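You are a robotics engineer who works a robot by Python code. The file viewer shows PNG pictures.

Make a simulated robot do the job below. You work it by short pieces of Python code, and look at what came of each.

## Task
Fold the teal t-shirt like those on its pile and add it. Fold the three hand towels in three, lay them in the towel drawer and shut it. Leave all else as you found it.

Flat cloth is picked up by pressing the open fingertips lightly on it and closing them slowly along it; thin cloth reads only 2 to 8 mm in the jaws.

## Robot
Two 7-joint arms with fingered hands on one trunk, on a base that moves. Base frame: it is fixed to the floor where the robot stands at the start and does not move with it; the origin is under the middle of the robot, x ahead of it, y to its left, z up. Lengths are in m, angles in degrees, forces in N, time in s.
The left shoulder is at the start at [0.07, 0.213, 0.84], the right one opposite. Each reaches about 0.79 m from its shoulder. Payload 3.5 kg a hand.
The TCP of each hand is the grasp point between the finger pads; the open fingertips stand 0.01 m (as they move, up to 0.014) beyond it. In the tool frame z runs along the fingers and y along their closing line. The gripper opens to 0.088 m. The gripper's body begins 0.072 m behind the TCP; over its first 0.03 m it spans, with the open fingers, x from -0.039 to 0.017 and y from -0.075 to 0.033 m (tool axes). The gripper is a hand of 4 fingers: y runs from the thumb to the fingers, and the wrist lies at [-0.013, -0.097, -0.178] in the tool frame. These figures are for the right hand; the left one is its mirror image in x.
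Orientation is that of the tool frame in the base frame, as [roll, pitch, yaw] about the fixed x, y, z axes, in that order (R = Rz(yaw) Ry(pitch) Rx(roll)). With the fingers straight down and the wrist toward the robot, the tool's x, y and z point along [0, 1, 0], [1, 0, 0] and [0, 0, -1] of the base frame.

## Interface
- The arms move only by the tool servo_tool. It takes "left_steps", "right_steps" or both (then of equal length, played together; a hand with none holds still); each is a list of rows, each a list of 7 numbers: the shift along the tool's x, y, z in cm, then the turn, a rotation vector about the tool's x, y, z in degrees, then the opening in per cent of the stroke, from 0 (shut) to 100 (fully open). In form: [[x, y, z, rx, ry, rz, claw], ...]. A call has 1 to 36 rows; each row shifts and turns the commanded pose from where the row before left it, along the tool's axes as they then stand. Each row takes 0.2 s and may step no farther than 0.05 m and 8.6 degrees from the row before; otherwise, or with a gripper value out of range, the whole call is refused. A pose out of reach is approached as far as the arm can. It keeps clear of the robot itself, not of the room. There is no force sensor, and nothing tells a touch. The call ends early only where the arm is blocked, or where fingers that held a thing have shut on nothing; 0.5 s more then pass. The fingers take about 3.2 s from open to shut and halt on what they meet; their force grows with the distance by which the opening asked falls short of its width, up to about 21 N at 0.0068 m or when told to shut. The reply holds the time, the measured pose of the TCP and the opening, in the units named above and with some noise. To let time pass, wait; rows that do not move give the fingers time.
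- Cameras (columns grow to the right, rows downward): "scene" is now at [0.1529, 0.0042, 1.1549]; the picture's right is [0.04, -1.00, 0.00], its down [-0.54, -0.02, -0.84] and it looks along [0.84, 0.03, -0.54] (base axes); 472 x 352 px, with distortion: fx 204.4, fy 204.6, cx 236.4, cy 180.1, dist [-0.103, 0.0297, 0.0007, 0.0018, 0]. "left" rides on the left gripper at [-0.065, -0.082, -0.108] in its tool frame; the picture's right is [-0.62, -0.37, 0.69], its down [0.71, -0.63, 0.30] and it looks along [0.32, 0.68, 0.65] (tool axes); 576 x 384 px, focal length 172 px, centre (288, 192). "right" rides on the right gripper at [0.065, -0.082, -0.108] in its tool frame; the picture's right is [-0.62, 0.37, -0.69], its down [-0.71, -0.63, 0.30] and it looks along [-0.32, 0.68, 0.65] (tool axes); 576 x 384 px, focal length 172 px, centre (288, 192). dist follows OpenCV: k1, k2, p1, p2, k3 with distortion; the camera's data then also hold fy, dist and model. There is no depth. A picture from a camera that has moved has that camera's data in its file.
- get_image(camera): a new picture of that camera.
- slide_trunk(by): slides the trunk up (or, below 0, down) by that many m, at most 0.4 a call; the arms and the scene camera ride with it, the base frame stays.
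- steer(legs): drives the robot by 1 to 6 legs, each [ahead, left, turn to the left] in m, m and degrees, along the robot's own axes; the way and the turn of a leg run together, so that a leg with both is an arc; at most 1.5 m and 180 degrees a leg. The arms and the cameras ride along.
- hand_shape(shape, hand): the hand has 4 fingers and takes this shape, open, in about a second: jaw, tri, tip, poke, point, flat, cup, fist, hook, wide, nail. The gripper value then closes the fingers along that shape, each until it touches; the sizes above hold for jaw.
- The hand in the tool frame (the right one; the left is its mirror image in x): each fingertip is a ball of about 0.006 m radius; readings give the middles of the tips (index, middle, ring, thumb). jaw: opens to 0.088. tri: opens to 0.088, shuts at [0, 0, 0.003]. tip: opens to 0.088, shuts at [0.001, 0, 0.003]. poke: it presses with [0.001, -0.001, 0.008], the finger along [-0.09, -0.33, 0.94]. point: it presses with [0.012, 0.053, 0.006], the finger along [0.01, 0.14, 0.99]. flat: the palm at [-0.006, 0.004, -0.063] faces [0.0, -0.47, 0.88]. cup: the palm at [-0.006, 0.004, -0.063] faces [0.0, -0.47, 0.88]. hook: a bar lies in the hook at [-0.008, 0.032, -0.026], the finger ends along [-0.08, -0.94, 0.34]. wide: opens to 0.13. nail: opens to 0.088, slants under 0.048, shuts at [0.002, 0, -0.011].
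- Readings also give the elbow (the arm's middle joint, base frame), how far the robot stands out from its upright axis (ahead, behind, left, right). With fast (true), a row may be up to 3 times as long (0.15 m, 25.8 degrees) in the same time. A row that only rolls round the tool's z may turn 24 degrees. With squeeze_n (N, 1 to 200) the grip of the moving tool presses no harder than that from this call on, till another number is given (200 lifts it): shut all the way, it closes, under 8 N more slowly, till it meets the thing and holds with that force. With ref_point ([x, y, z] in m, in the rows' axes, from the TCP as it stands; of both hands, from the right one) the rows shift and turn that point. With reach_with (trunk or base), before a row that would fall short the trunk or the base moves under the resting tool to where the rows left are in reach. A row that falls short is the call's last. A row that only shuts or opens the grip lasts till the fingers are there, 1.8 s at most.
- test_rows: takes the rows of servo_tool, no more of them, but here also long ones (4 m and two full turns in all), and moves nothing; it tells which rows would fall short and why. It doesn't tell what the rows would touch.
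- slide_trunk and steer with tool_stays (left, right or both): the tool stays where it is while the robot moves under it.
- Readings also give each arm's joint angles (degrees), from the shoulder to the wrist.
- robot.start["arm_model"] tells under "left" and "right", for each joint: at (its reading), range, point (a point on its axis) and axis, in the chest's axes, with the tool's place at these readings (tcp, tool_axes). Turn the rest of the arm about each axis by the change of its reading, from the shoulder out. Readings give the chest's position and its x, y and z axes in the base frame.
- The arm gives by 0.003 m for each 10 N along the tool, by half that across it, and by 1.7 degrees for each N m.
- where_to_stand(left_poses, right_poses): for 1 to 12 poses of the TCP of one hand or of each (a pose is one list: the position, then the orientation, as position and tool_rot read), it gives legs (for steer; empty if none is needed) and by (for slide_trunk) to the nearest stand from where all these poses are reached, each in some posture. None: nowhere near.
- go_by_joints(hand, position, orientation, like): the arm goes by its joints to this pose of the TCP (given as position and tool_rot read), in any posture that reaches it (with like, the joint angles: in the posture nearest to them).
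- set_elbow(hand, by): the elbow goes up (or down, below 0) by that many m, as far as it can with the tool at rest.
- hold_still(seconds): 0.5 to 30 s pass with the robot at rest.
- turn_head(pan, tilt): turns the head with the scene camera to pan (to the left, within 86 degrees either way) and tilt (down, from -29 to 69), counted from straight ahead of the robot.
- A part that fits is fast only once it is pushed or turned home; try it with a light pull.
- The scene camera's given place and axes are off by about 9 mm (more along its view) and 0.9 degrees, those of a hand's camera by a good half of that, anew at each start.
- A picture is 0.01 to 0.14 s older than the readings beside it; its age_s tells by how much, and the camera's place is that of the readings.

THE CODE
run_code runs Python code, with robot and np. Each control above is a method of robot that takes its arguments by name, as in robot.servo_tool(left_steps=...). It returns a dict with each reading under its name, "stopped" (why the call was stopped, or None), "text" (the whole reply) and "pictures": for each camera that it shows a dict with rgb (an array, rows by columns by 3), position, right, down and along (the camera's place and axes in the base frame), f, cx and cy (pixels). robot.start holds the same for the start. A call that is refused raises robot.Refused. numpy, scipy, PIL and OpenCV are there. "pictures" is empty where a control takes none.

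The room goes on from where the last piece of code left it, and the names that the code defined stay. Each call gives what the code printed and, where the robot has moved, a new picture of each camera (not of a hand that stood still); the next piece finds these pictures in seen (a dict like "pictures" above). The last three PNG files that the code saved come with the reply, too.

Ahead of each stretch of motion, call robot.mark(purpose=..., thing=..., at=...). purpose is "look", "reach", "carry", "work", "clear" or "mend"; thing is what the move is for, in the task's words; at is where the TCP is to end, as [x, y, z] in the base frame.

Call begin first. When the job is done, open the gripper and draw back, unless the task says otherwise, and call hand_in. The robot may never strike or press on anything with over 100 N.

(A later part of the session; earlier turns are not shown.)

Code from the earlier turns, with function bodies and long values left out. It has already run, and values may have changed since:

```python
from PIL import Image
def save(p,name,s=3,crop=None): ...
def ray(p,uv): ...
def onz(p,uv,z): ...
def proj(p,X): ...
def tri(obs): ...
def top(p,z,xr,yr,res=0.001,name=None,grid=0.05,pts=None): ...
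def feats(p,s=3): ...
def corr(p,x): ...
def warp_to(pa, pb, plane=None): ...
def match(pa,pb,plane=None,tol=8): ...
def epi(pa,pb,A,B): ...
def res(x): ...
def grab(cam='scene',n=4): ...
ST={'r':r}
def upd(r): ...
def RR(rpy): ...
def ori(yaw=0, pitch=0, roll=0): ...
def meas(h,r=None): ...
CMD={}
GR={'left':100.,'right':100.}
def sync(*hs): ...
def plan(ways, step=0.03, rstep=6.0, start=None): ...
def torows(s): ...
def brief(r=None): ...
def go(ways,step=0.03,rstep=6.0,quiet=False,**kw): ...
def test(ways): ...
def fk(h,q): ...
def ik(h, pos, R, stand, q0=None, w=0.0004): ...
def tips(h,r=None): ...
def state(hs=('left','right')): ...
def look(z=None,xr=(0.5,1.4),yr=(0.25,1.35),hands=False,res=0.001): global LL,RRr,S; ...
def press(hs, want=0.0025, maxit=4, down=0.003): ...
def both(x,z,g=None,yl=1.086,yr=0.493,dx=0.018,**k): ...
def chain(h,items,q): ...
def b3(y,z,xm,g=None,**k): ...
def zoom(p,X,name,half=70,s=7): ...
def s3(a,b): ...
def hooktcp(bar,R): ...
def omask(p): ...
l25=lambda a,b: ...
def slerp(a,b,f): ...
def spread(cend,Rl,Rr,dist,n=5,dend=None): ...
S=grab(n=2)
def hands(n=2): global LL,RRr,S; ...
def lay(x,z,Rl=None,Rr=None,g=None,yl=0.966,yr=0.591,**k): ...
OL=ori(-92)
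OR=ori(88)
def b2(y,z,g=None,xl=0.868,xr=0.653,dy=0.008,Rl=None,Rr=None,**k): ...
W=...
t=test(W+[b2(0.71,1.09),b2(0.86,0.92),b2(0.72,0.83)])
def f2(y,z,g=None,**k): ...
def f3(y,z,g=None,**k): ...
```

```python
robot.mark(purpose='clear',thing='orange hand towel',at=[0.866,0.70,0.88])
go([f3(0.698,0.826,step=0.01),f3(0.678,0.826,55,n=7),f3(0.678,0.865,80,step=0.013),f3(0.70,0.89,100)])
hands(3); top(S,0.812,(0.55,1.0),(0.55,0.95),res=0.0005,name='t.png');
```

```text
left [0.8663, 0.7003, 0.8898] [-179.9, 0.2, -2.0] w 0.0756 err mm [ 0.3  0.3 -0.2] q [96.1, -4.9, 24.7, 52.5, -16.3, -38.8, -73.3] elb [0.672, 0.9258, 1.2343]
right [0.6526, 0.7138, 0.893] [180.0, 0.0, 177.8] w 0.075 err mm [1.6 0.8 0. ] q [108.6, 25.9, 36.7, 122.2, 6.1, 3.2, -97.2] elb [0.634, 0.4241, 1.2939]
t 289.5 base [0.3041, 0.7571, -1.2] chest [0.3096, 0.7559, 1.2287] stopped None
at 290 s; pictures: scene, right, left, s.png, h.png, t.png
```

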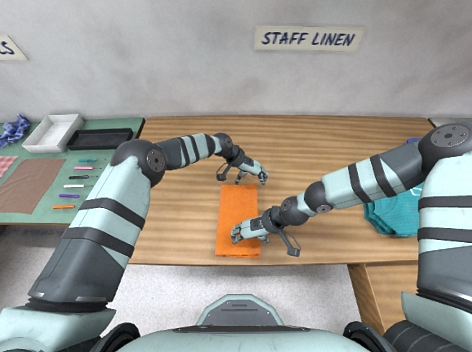

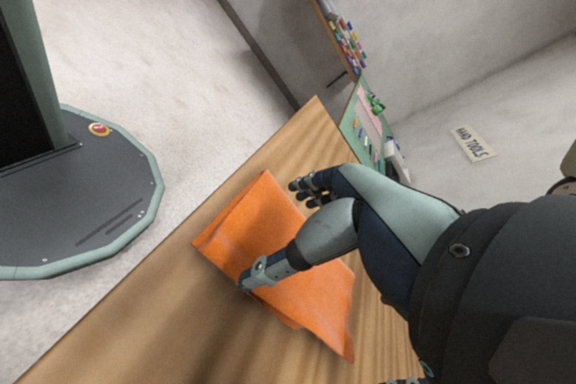

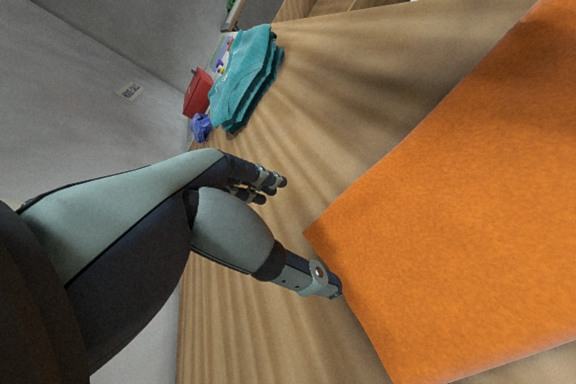

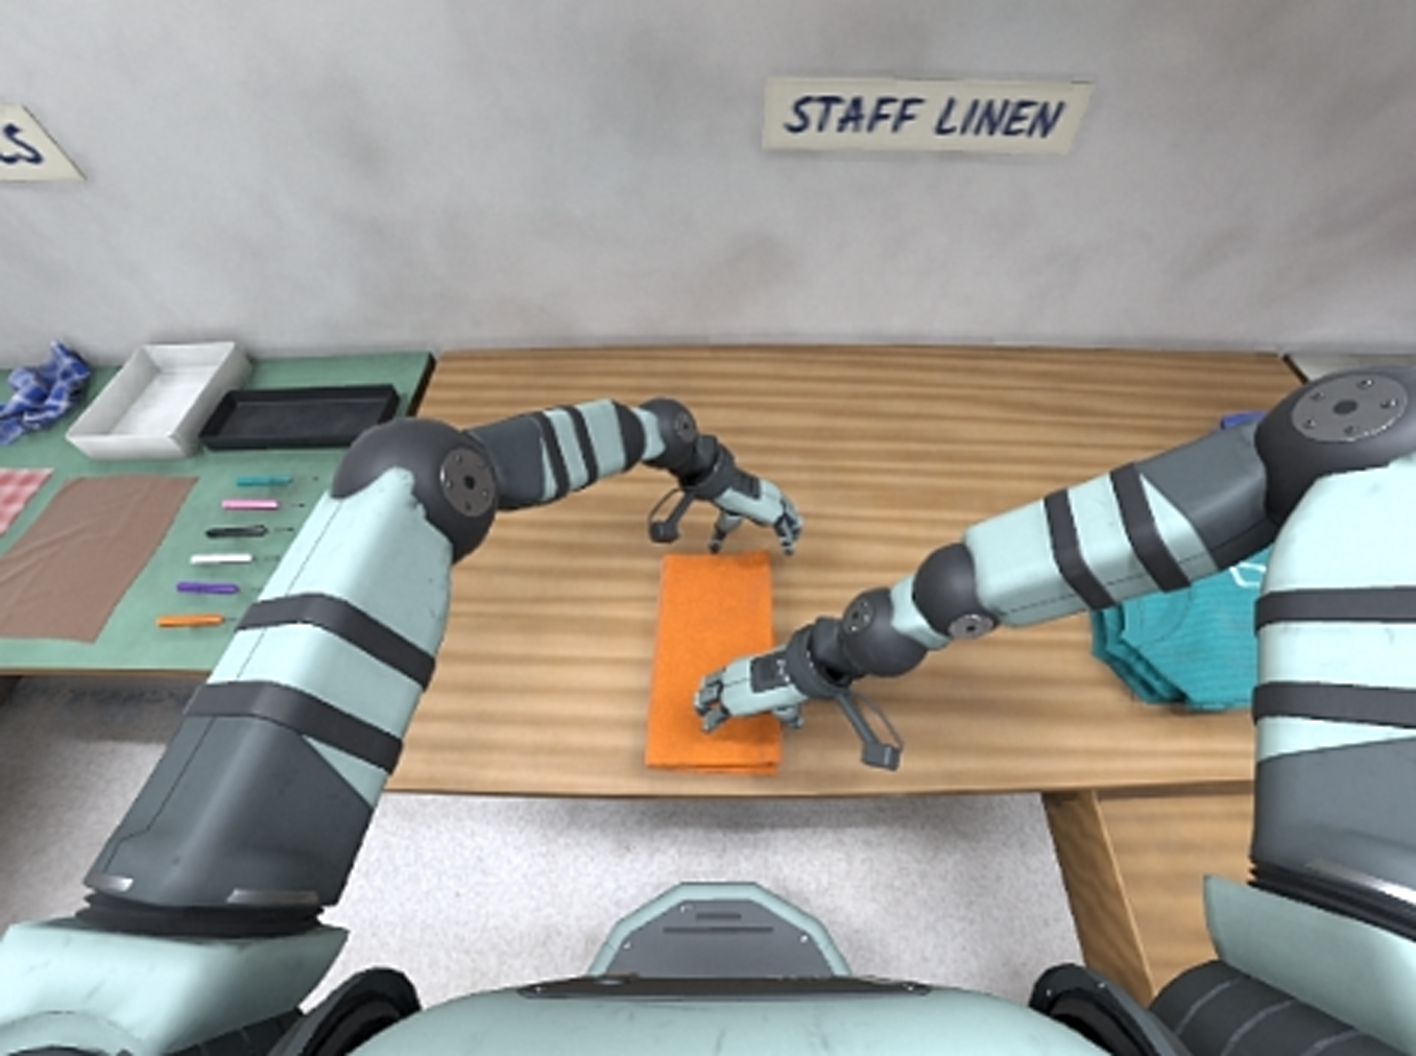

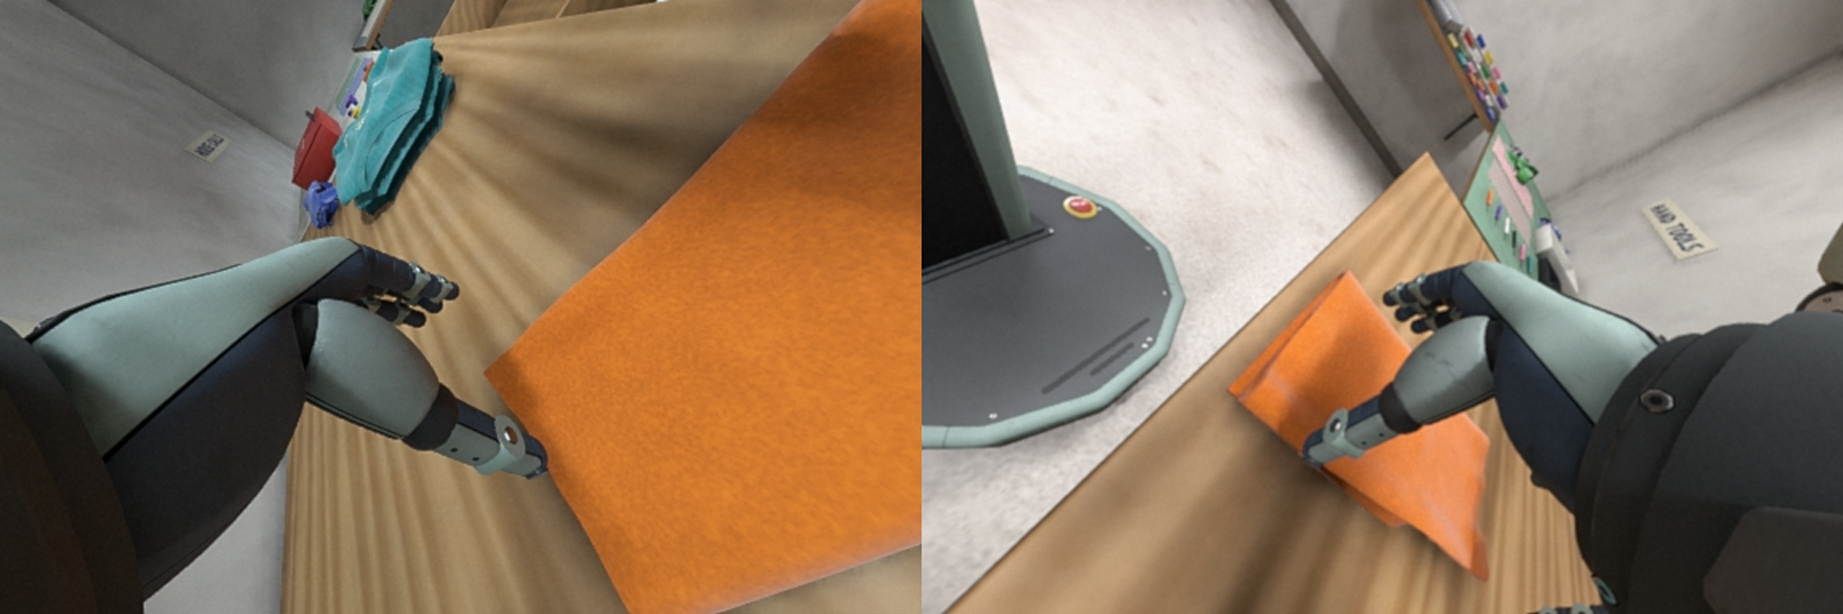

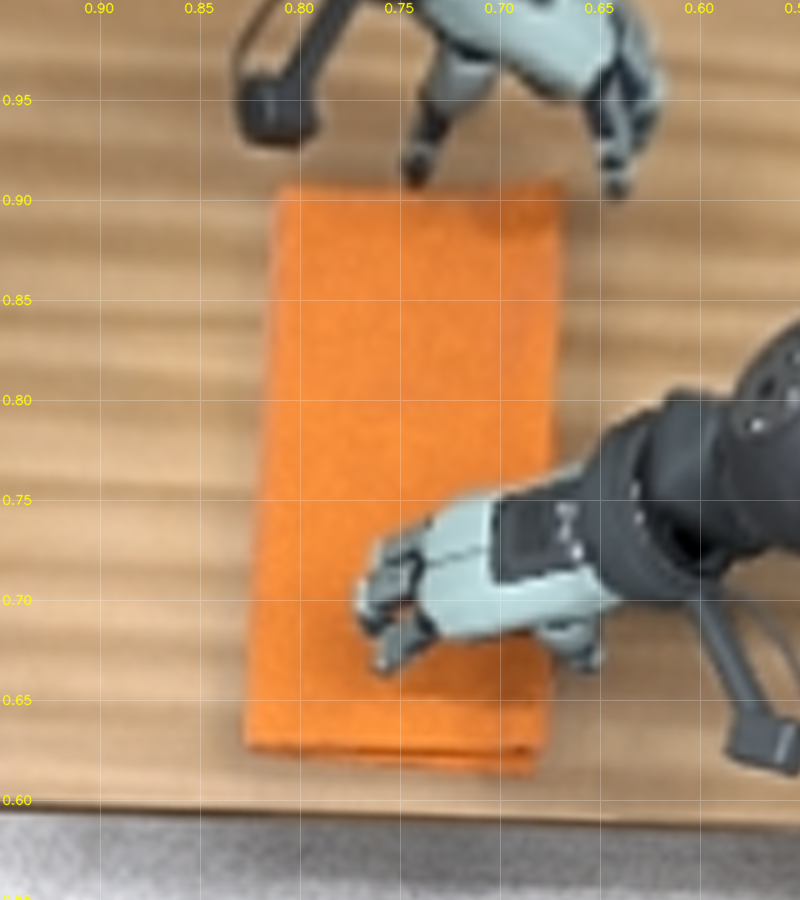

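```python
look(z=0.812,xr=(0.45,1.15),yr=(0.3,1.2),hands=True)
```

```text
at 294 s; pictures: s.png, t.png, h.png
```

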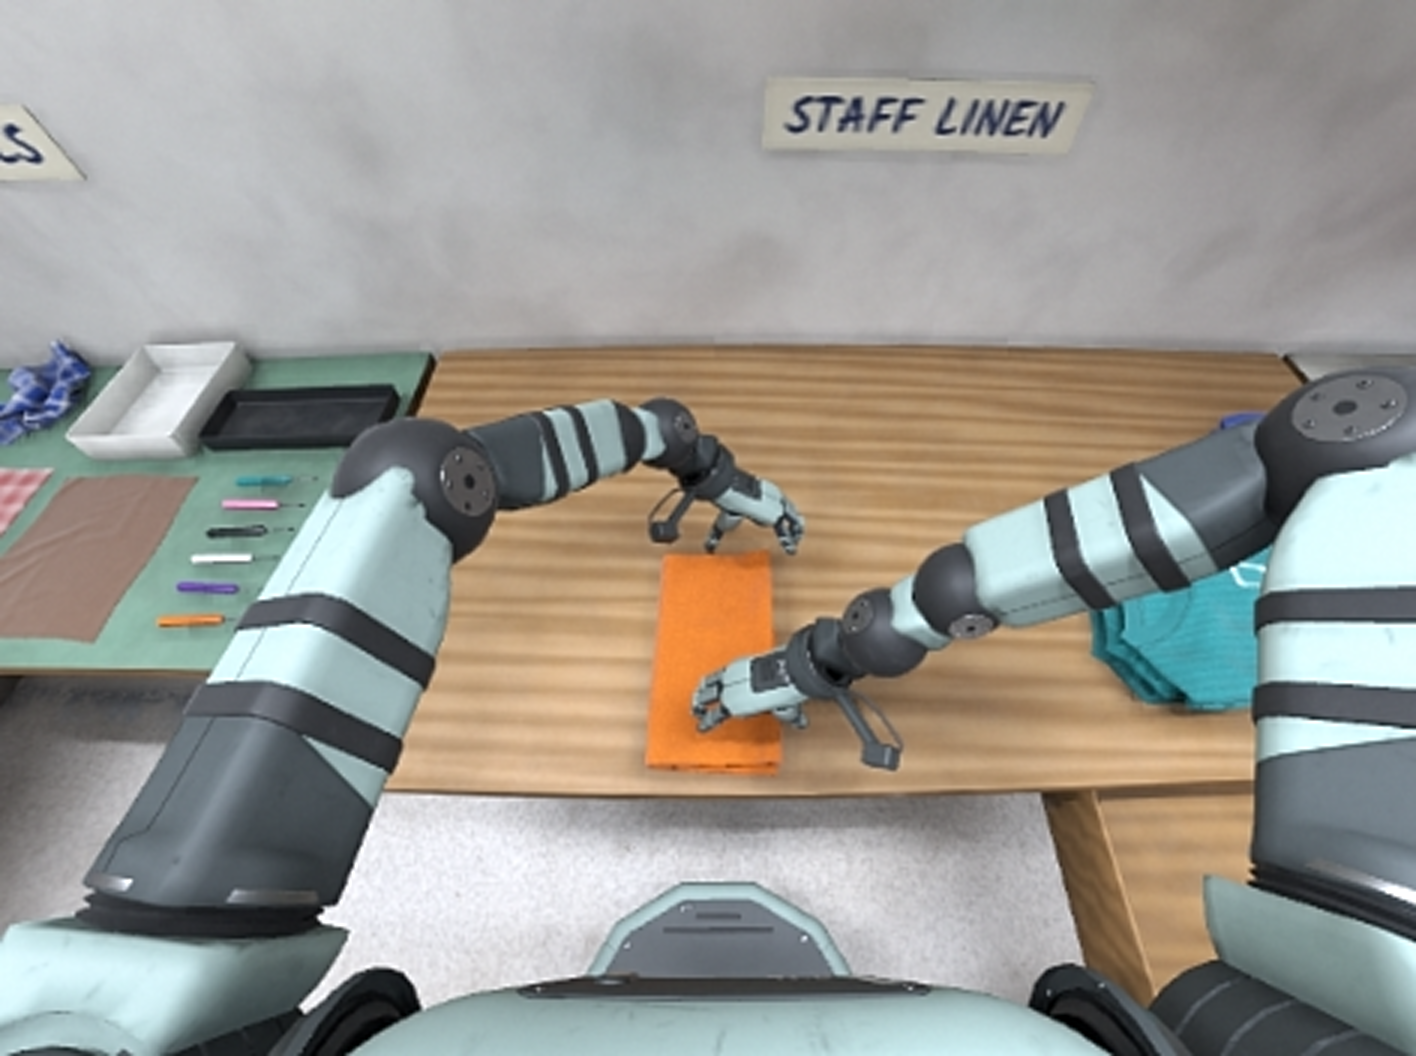

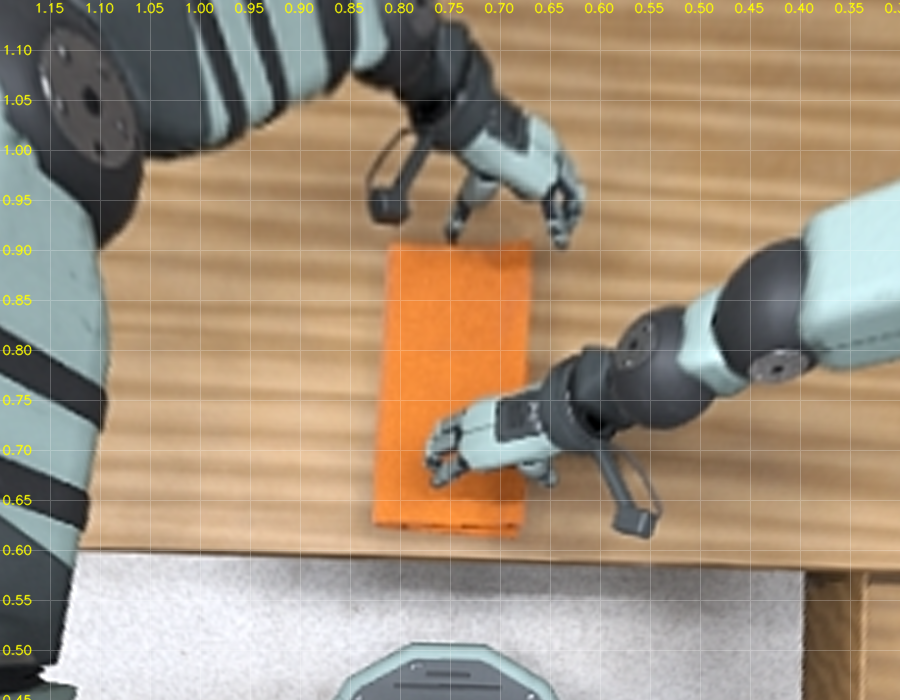

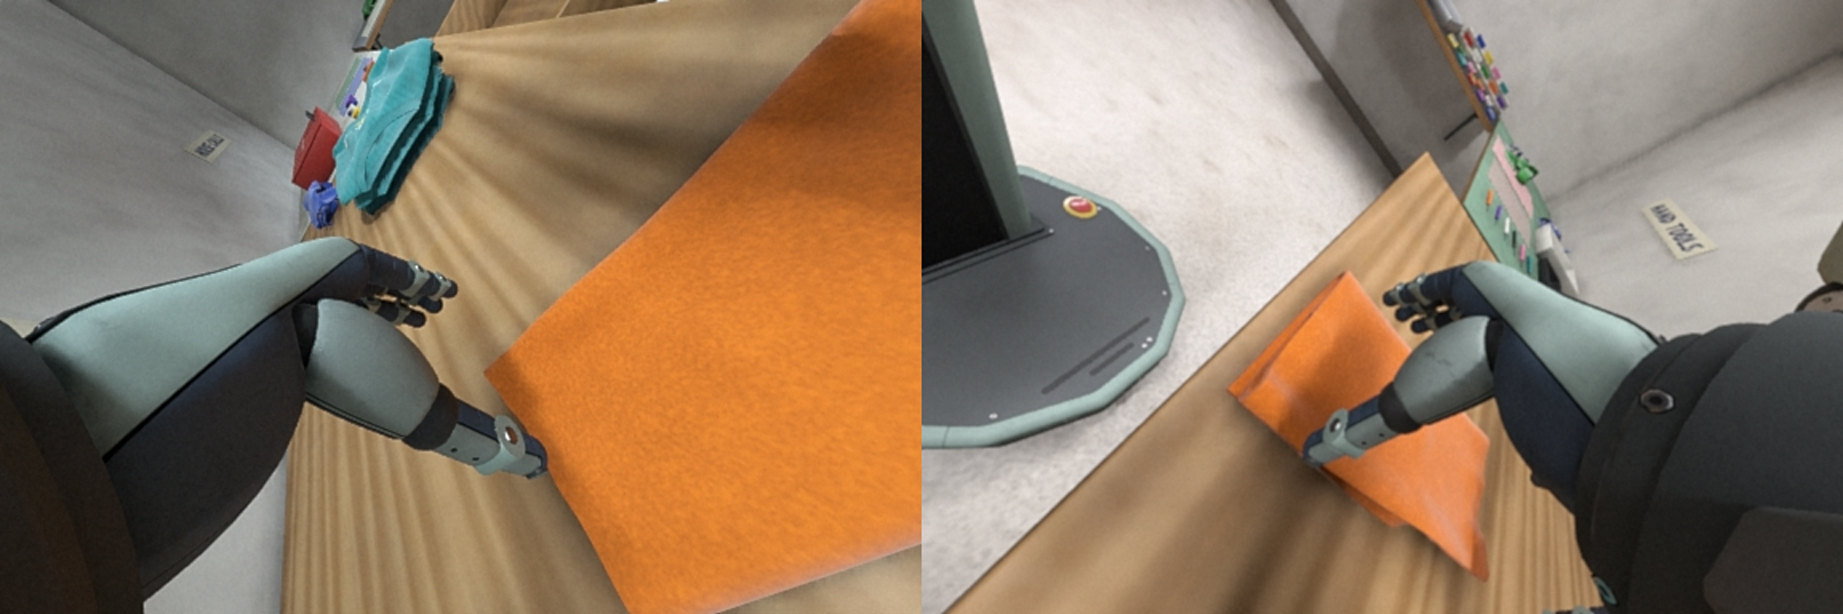

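```python
print(CMD,GR)
Rl0,Rr0=ori(-93),ori(87)
W=[dict(left=([0.862,0.748,0.83],Rl0,100),right=([0.652,0.758,0.834],Rr0,100)),
   dict(left=([0.862,0.748,0.815],),right=([0.652,0.758,0.819],)),
   dict(left=([0.862,0.748,0.90],ori(-93,0,12)),right=([0.652,0.758,0.903],ori(87,0,20))),
   dict(left=([0.862,0.748,0.815],),right=([0.652,0.758,0.819],))]
t=test(W)
for h,p,R in [('left',[0.862,0.748,0.815],ori(-93,0,12)),('right',[0.652,0.758,0.819],ori(87,0,20))]:
    print(h,ik(h,p,R,(0.304,0.757,-1.2,1.229)))
```

```text
{'left': (array([0.866, 0.7  , 0.89 ]), Rotation.from_matrix(array([[ 0.9994, -0.0349, -0.    ],
                            [-0.0349, -0.9994, -0.    ],
                            [-0.    ,  0.    , -1.    ]]))), 'right': (array([0.651, 0.713, 0.893]), Rotation.from_matrix(array([[-0.9994,  0.0349,  0.    ],
                            [ 0.0349,  0.9994,  0.    ],
                            [-0.    ,  0.    , -1.    ]])))} {'left': 100.0, 'right': 100.0}
every row is in reach
left fingertips at the last pose, as now bent (base frame): [[0.855, 0.7, 0.811], [0.869, 0.698, 0.814], [0.883, 0.697, 0.82], [0.865, 0.798, 0.814]]
right fingertips at the last pose, as now bent (base frame): [[0.65, 0.808, 0.819], [0.664, 0.808, 0.812], [0.677, 0.808, 0.811], [0.65, 0.709, 0.818]]
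left (array([ 90.,  -1.,  18.,  59., -21., -20., -87.]), 0.0, array([0.67, 0.95, 1.2 ]))
right (array([ 90.,  15.,  41.,  93.,   6., -20., -88.]), 0.0, array([0.66, 0.48, 1.21]))
at 296 s; pictures: scene
```

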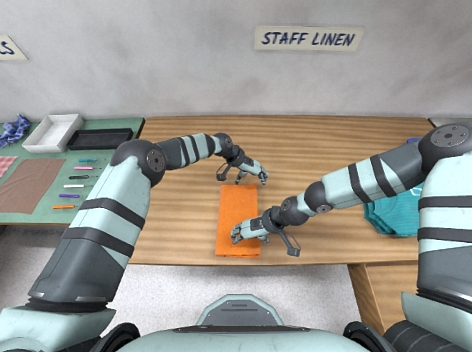

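```python
robot.mark(purpose='reach',thing='orange hand towel',at=[0.862,0.747,0.815])
go([dict(left=([0.862,0.747,0.84],Rl0,100),right=([0.654,0.758,0.844],Rr0,100)),
    dict(left=([0.862,0.747,0.815],),right=([0.654,0.758,0.819],),step=0.01)],quiet=True)
state()
look(z=0.812,xr=(0.5,1.05),yr=(0.45,1.05),hands=True,res=0.0007)
```

```text
left cmd z 0.8150 err [0.3 0.4 1.8] rot [-0.1  0.3  0.1] tipz [0.8149 0.8144 0.8163 0.8153] w 0.0818
right cmd z 0.8190 err [1.1 1.6 0.6] rot [-0.1  0.1 -0.1] tipz [0.8181 0.8147 0.8193 0.819 ] w 0.0815
at 299 s; pictures: scene, right, left, s.png, t.png, h.png
```

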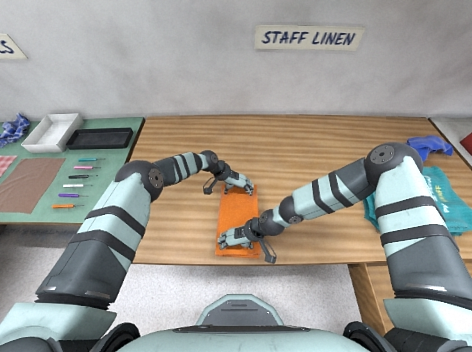

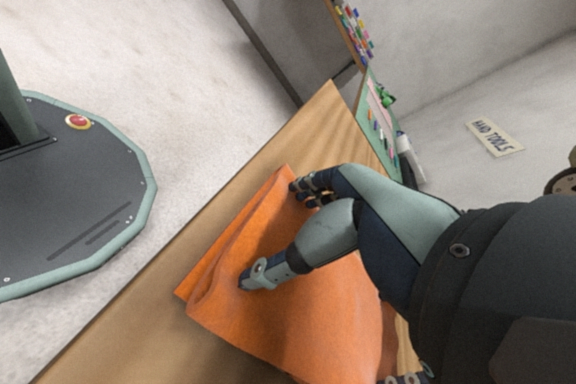

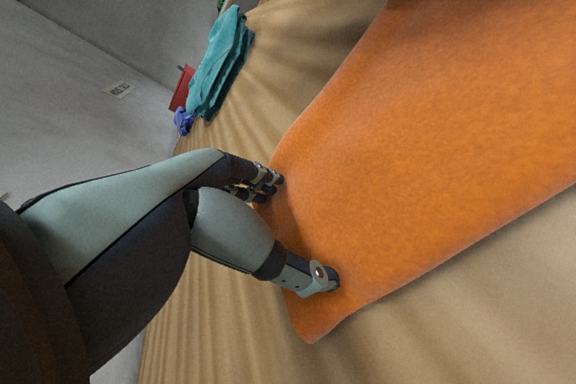

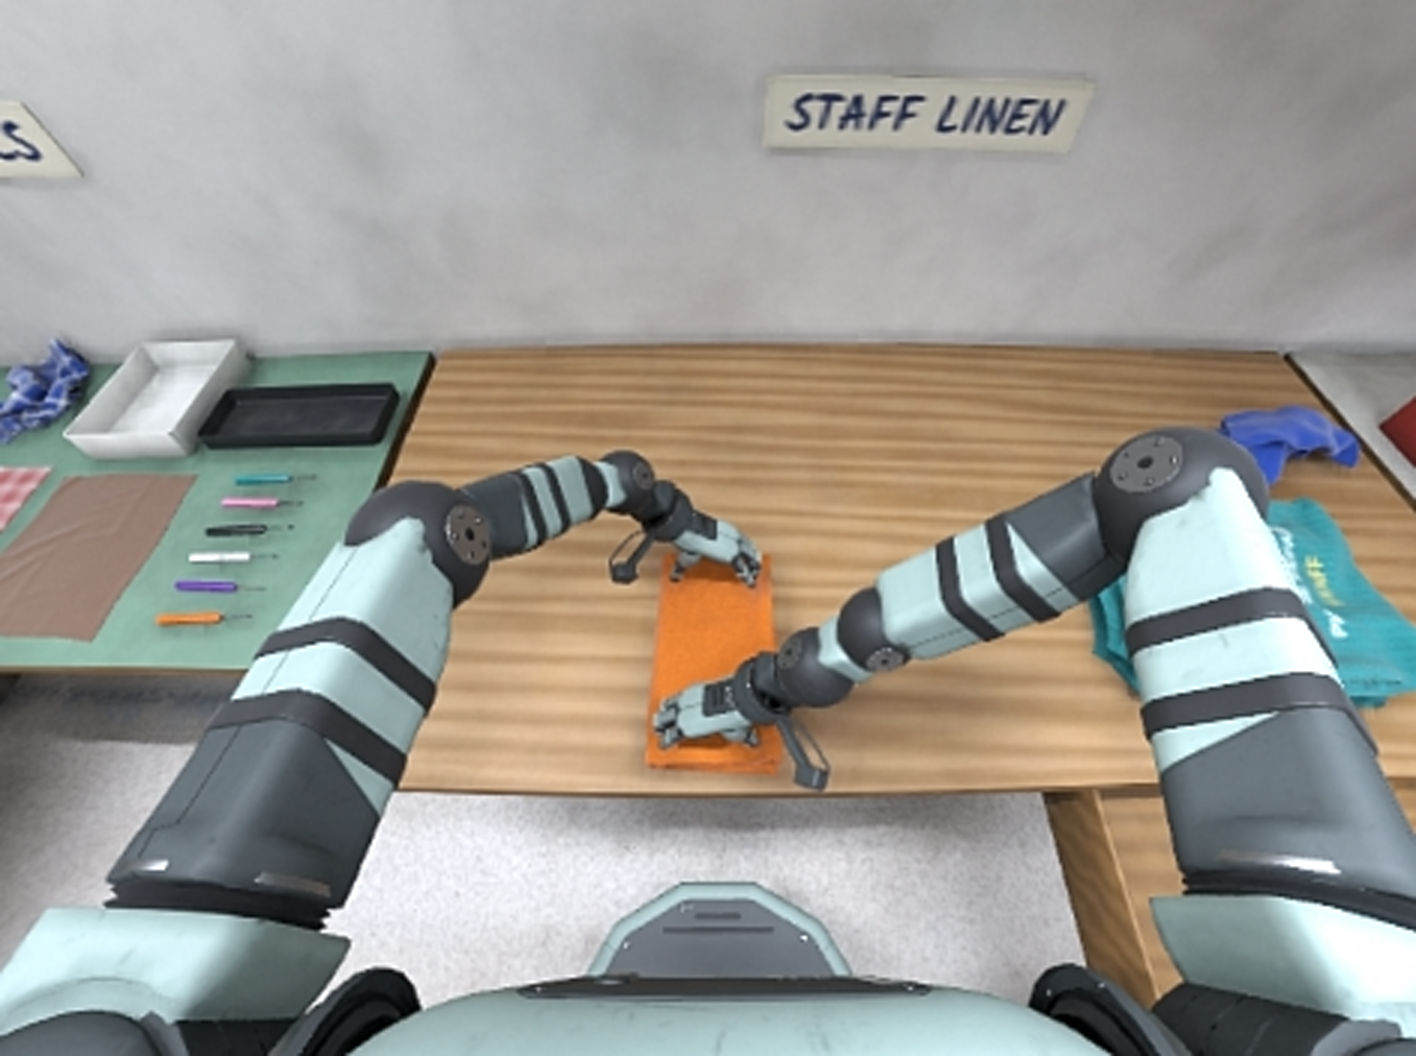

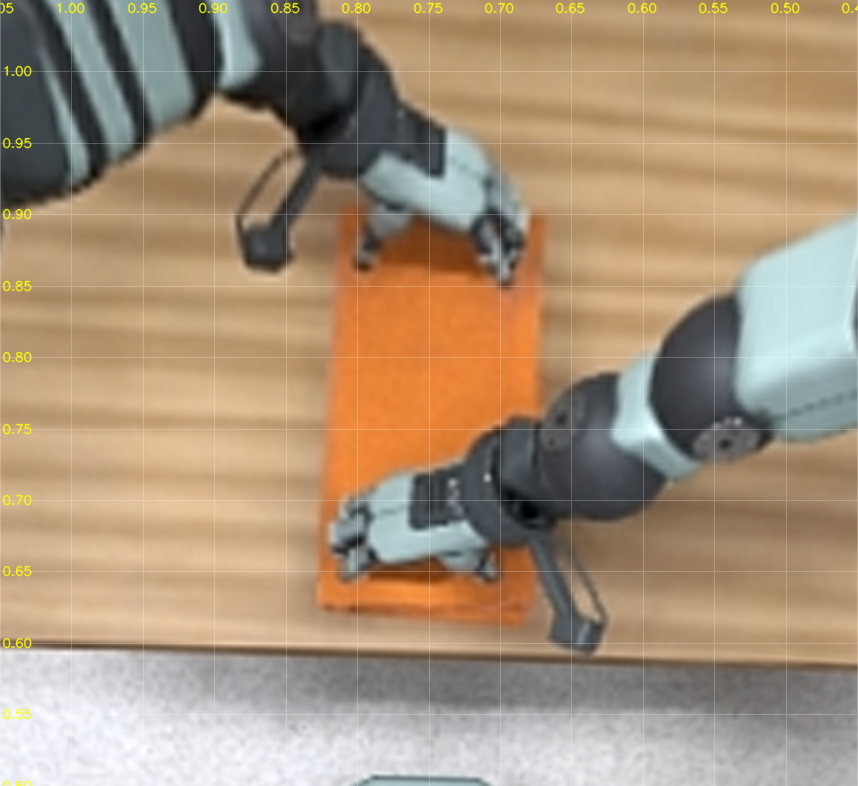

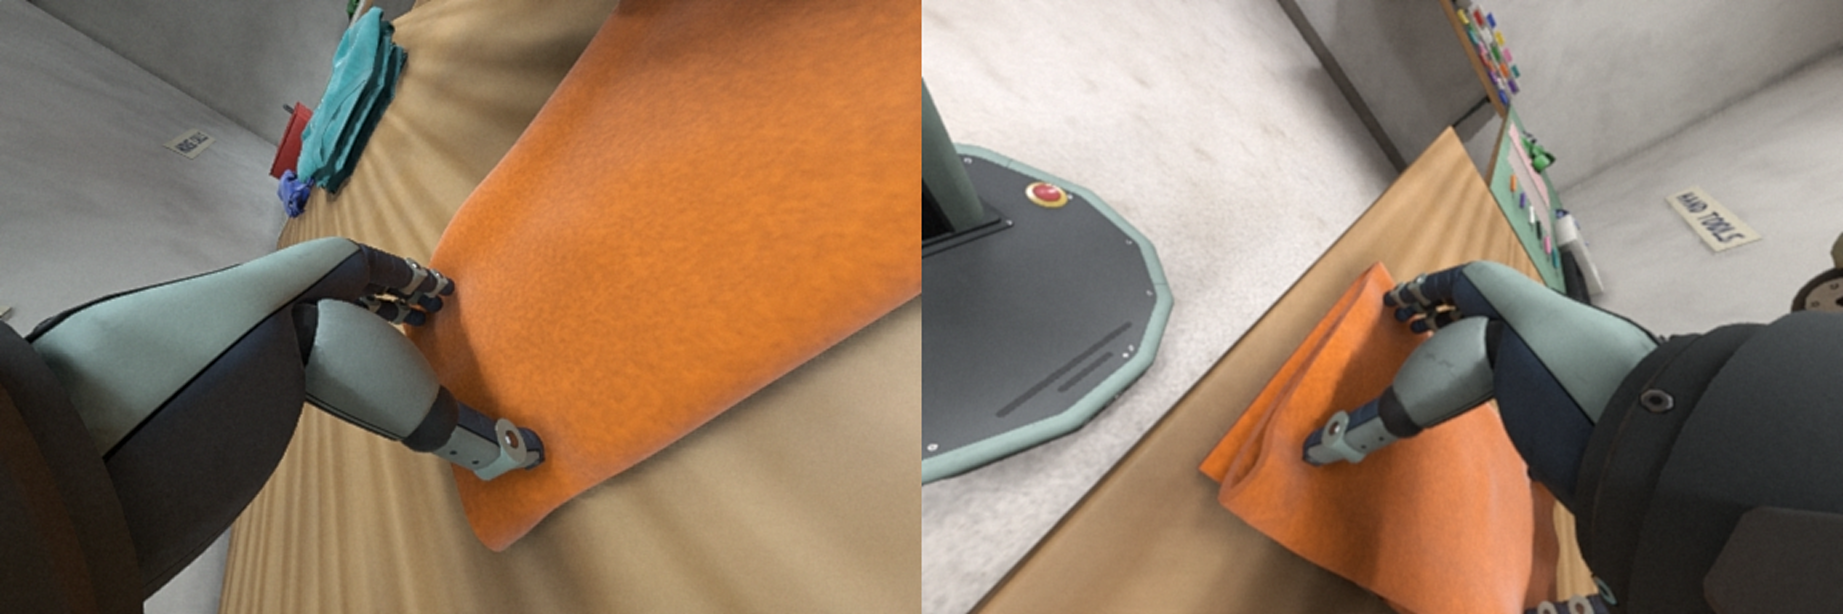

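```python
go([dict(left=([0.862,0.747,0.812],),right=([0.654,0.758,0.815],))],quiet=True); state()
go([dict(left=(None,None,45),right=(None,None,45),n=10)],quiet=True); state()
hands()
```

```text
left cmd z 0.8120 err [ 0.5 -0.4  3.8] rot [-0.6  0.2  0.2] tipz [0.8121 0.8132 0.8165 0.8146] w 0.0748
right cmd z 0.8150 err [1.4 1.  2. ] rot [-0.2  0.1 -0.1] tipz [0.8153 0.8147 0.8168 0.8171] w 0.0778
left cmd z 0.8120 err [ 0.2 -1.1  3.5] rot [-0.2  0.1  0.2] tipz [0.8125 0.8121 0.8161 0.8137] w 0.0269
right cmd z 0.8150 err [1.2 1.7 2. ] rot [ 0.   0.1 -0.1] tipz [0.8141 0.8139 0.816  0.8152] w 0.0417
at 313 s; pictures: scene, right, left, s.png, h.png
```

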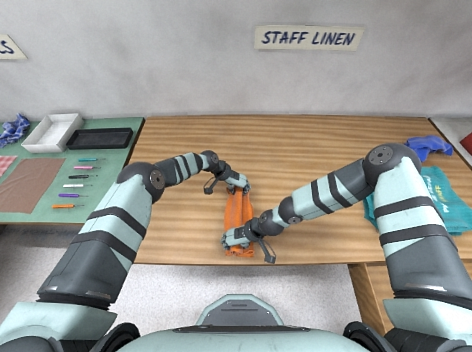

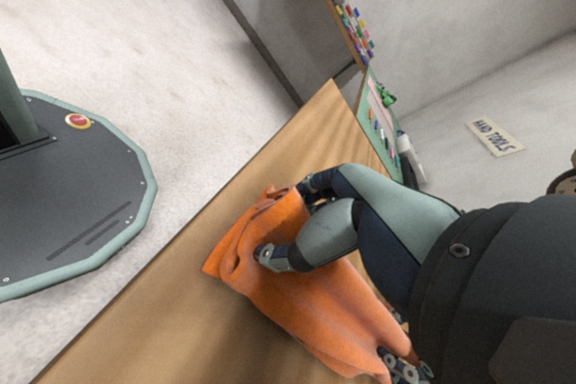

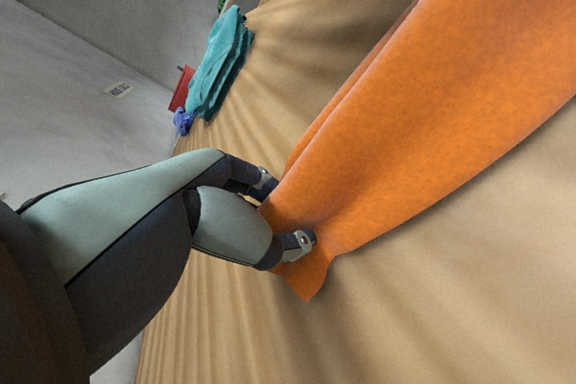

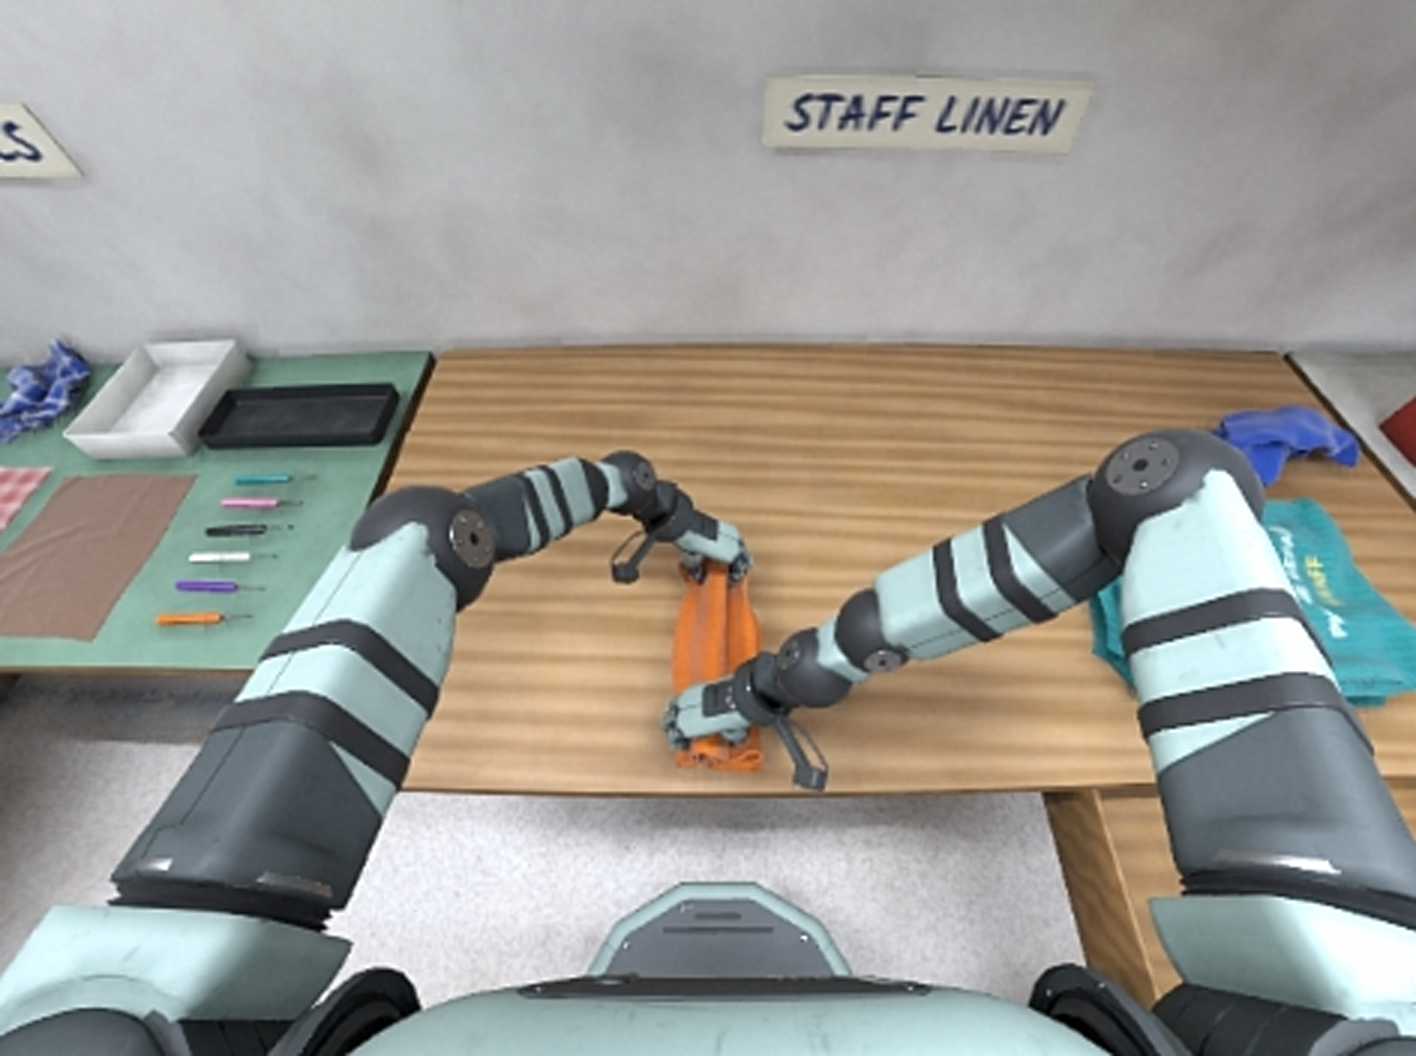

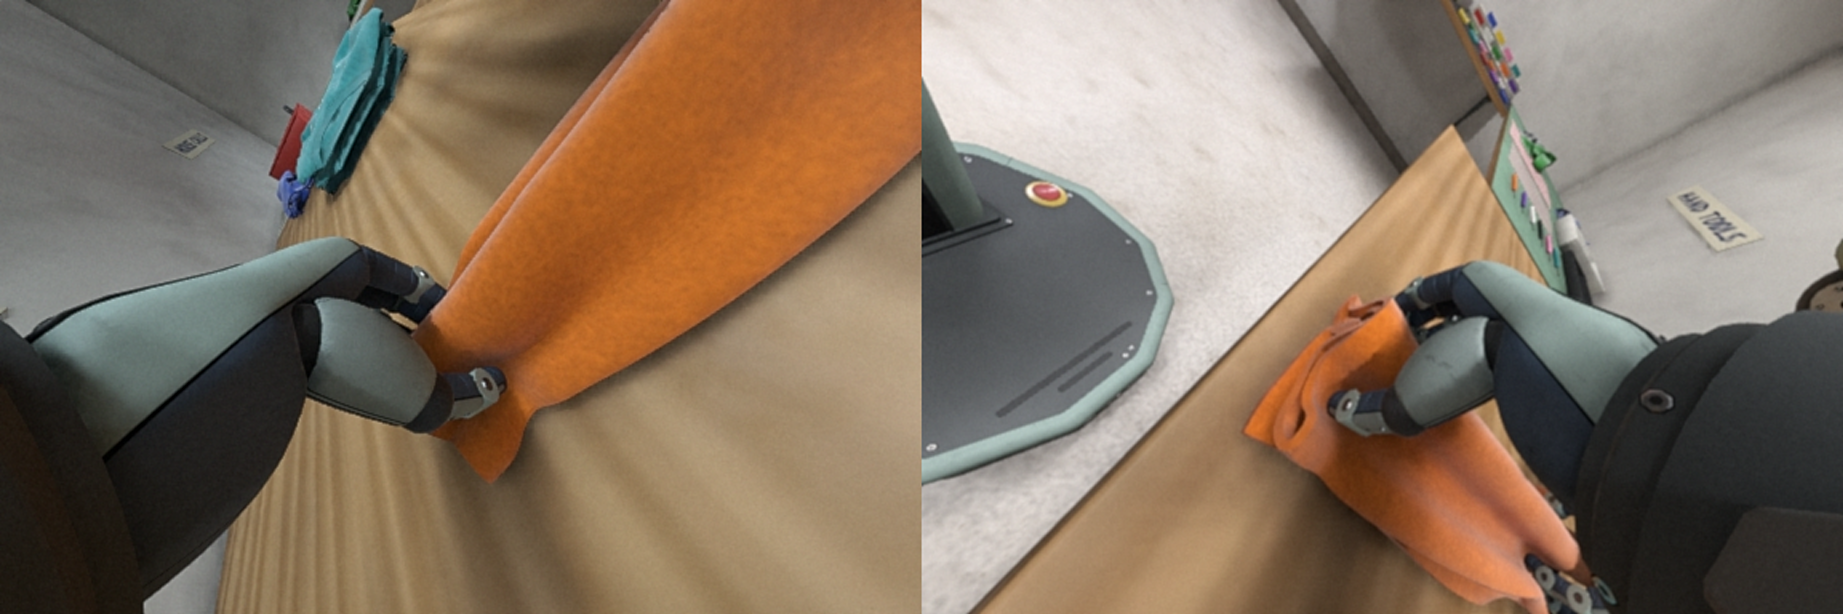

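```python
go([dict(left=(None,None,0),right=(None,None,0),n=6)],quiet=True); state()
robot.mark(purpose='carry',thing='orange hand towel',at=[0.535,0.19,0.655])
go([dict(left=([0.862,0.747,0.84],),right=([0.654,0.758,0.843],),step=0.01),
    dict(left=([0.863,0.747,0.89],ori(-93,0,10)),right=([0.653,0.758,0.893],ori(87,0,17)),step=0.015,rstep=4)],quiet=True); state()
hands()
```

```text
left cmd z 0.8120 err [ 0.3 -1.5  3.9] rot [-0.3  0.1  0.2] tipz [0.8132 0.8121 0.8148 0.8154] w 0.0162
right cmd z 0.8150 err [1.1 1.2 1.9] rot [ 0.   0.  -0.2] tipz [0.8146 0.8135 0.8152 0.8162] w 0.0137
left cmd z 0.8900 err [-1.1  0.8  0.5] rot [ 0.3 -0.2  0. ] tipz [0.8868 0.8889 0.8947 0.888 ] w 0.0137
right cmd z 0.8930 err [2.7 1.1 0.6] rot [-0.2  0.1 -0.1] tipz [0.8925 0.8876 0.8867 0.8916] w 0.0115
at 318 s; pictures: scene, right, left, s.png, h.png
```

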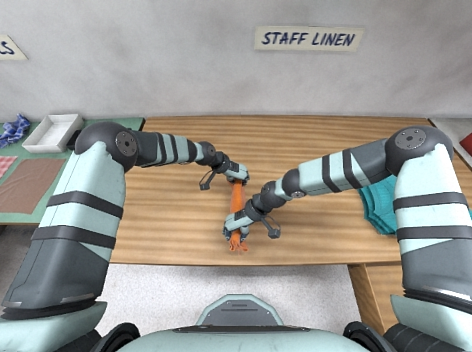

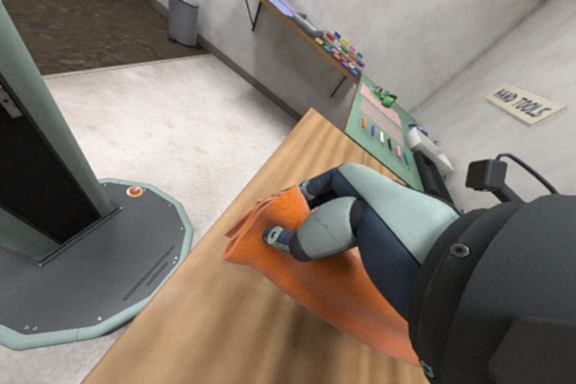

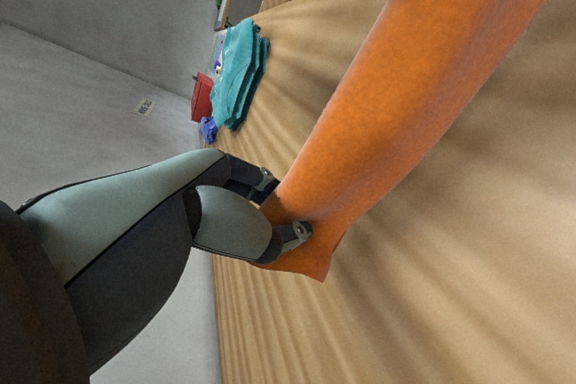

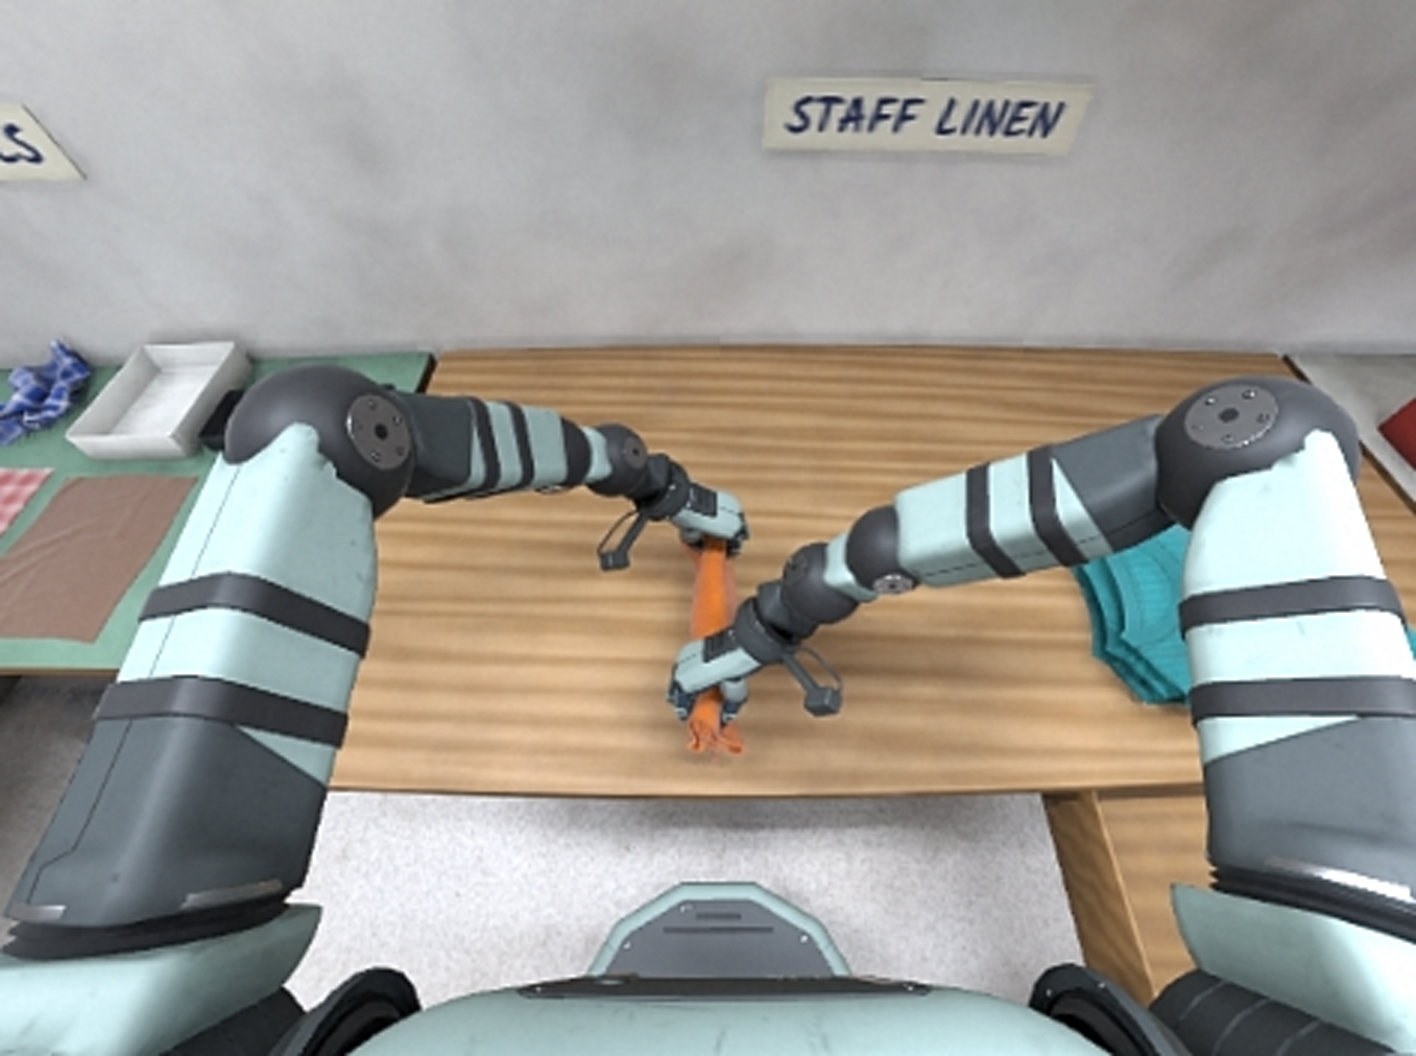

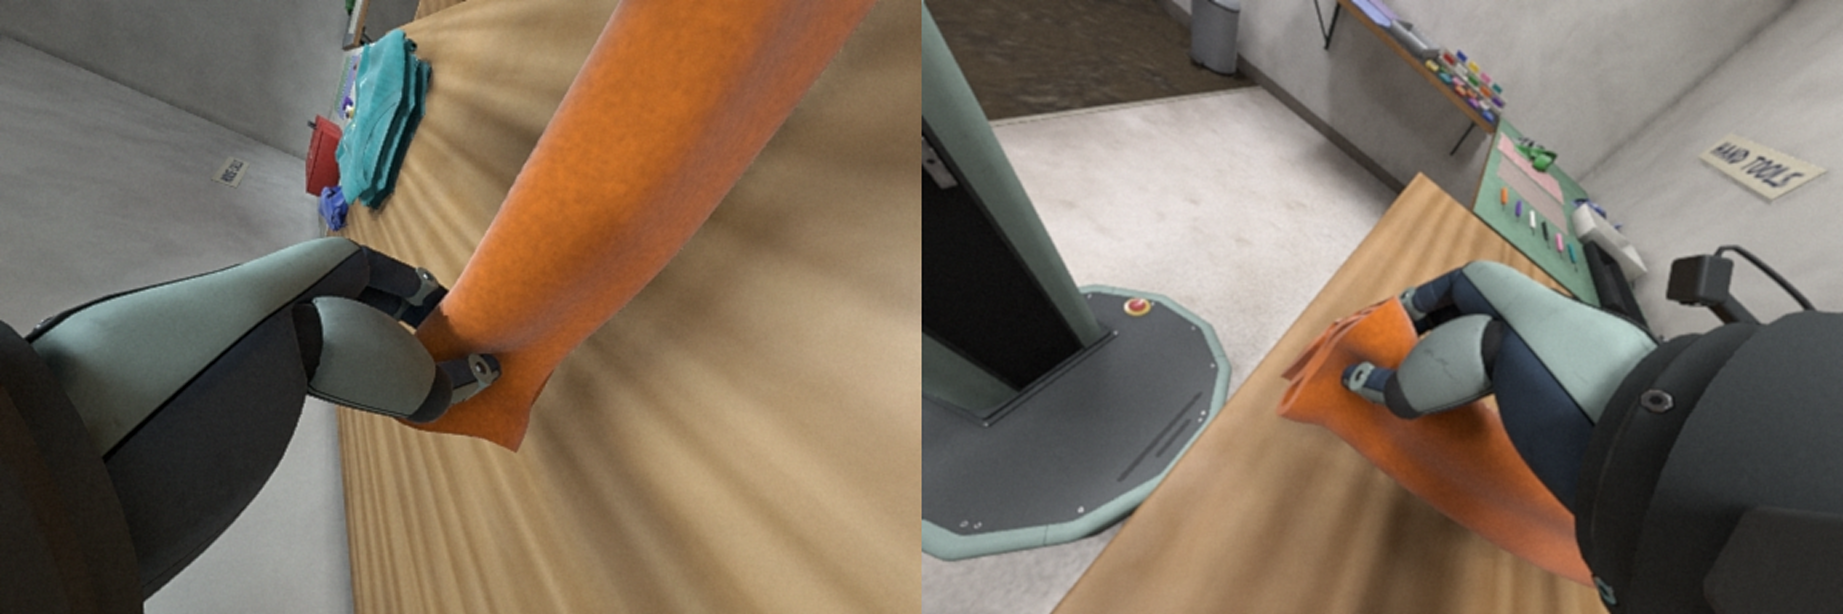

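```python
def drive_to(x,y,h=None,via=(),**kw):
    b=np.array(ST['r']['robot x, y, heading'],float); legs=[]
    for p in list(via)+[(x,y,h)]:
        hh=b[2] if (len(p)<3 or p[2] is None) else p[2]
        d=np.array([p[0]-b[0],p[1]-b[1]]); dth=np.radians(hh-b[2])
        a=np.radians(b[2]); loc=np.array([np.cos(a)*d[0]+np.sin(a)*d[1],-np.sin(a)*d[0]+np.cos(a)*d[1]])
        if abs(dth)>1e-3:
            V=np.array([[np.sin(dth),-(1-np.cos(dth))],[1-np.cos(dth),np.sin(dth)]])/dth; loc=np.linalg.solve(V,loc)
        legs.append([float(loc[0]),float(loc[1]),float(np.degrees(dth))]); b=np.array([p[0],p[1],hh])
    print('legs',np.round(legs,3).tolist())
    r=upd(robot.steer(legs=legs,**kw)); sync(); brief(); return r
r=drive_to(0.304-0.325,0.757-0.565)
hands(); top(S,0.635,(0.15,0.8),(-0.4,0.45),name='t.png')
```

```text
legs [[-0.314, -0.571, 0.0]]
left [0.5326, 0.1691, 0.8895] [-179.9, -9.7, -3.1] w 0.0137 err mm [0. 0. 0.] q [104.3, 1.8, 20.9, 72.3, -17.6, -22.5, -85.0] elb [0.342, 0.3819, 1.2759]
right [0.3265, 0.1809, 0.8933] [179.9, -17.2, 176.8] w 0.0101 err mm [0. 0. 0.] q [103.1, 18.4, 42.9, 107.0, 8.1, -16.8, -82.9] elb [0.322, -0.117, 1.273]
t 322.3 base [-0.022, 0.1776, -1.4] chest [-0.0195, 0.179, 1.229] stopped None
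at 322 s; pictures: scene, right, left, s.png, h.png, t.png
```

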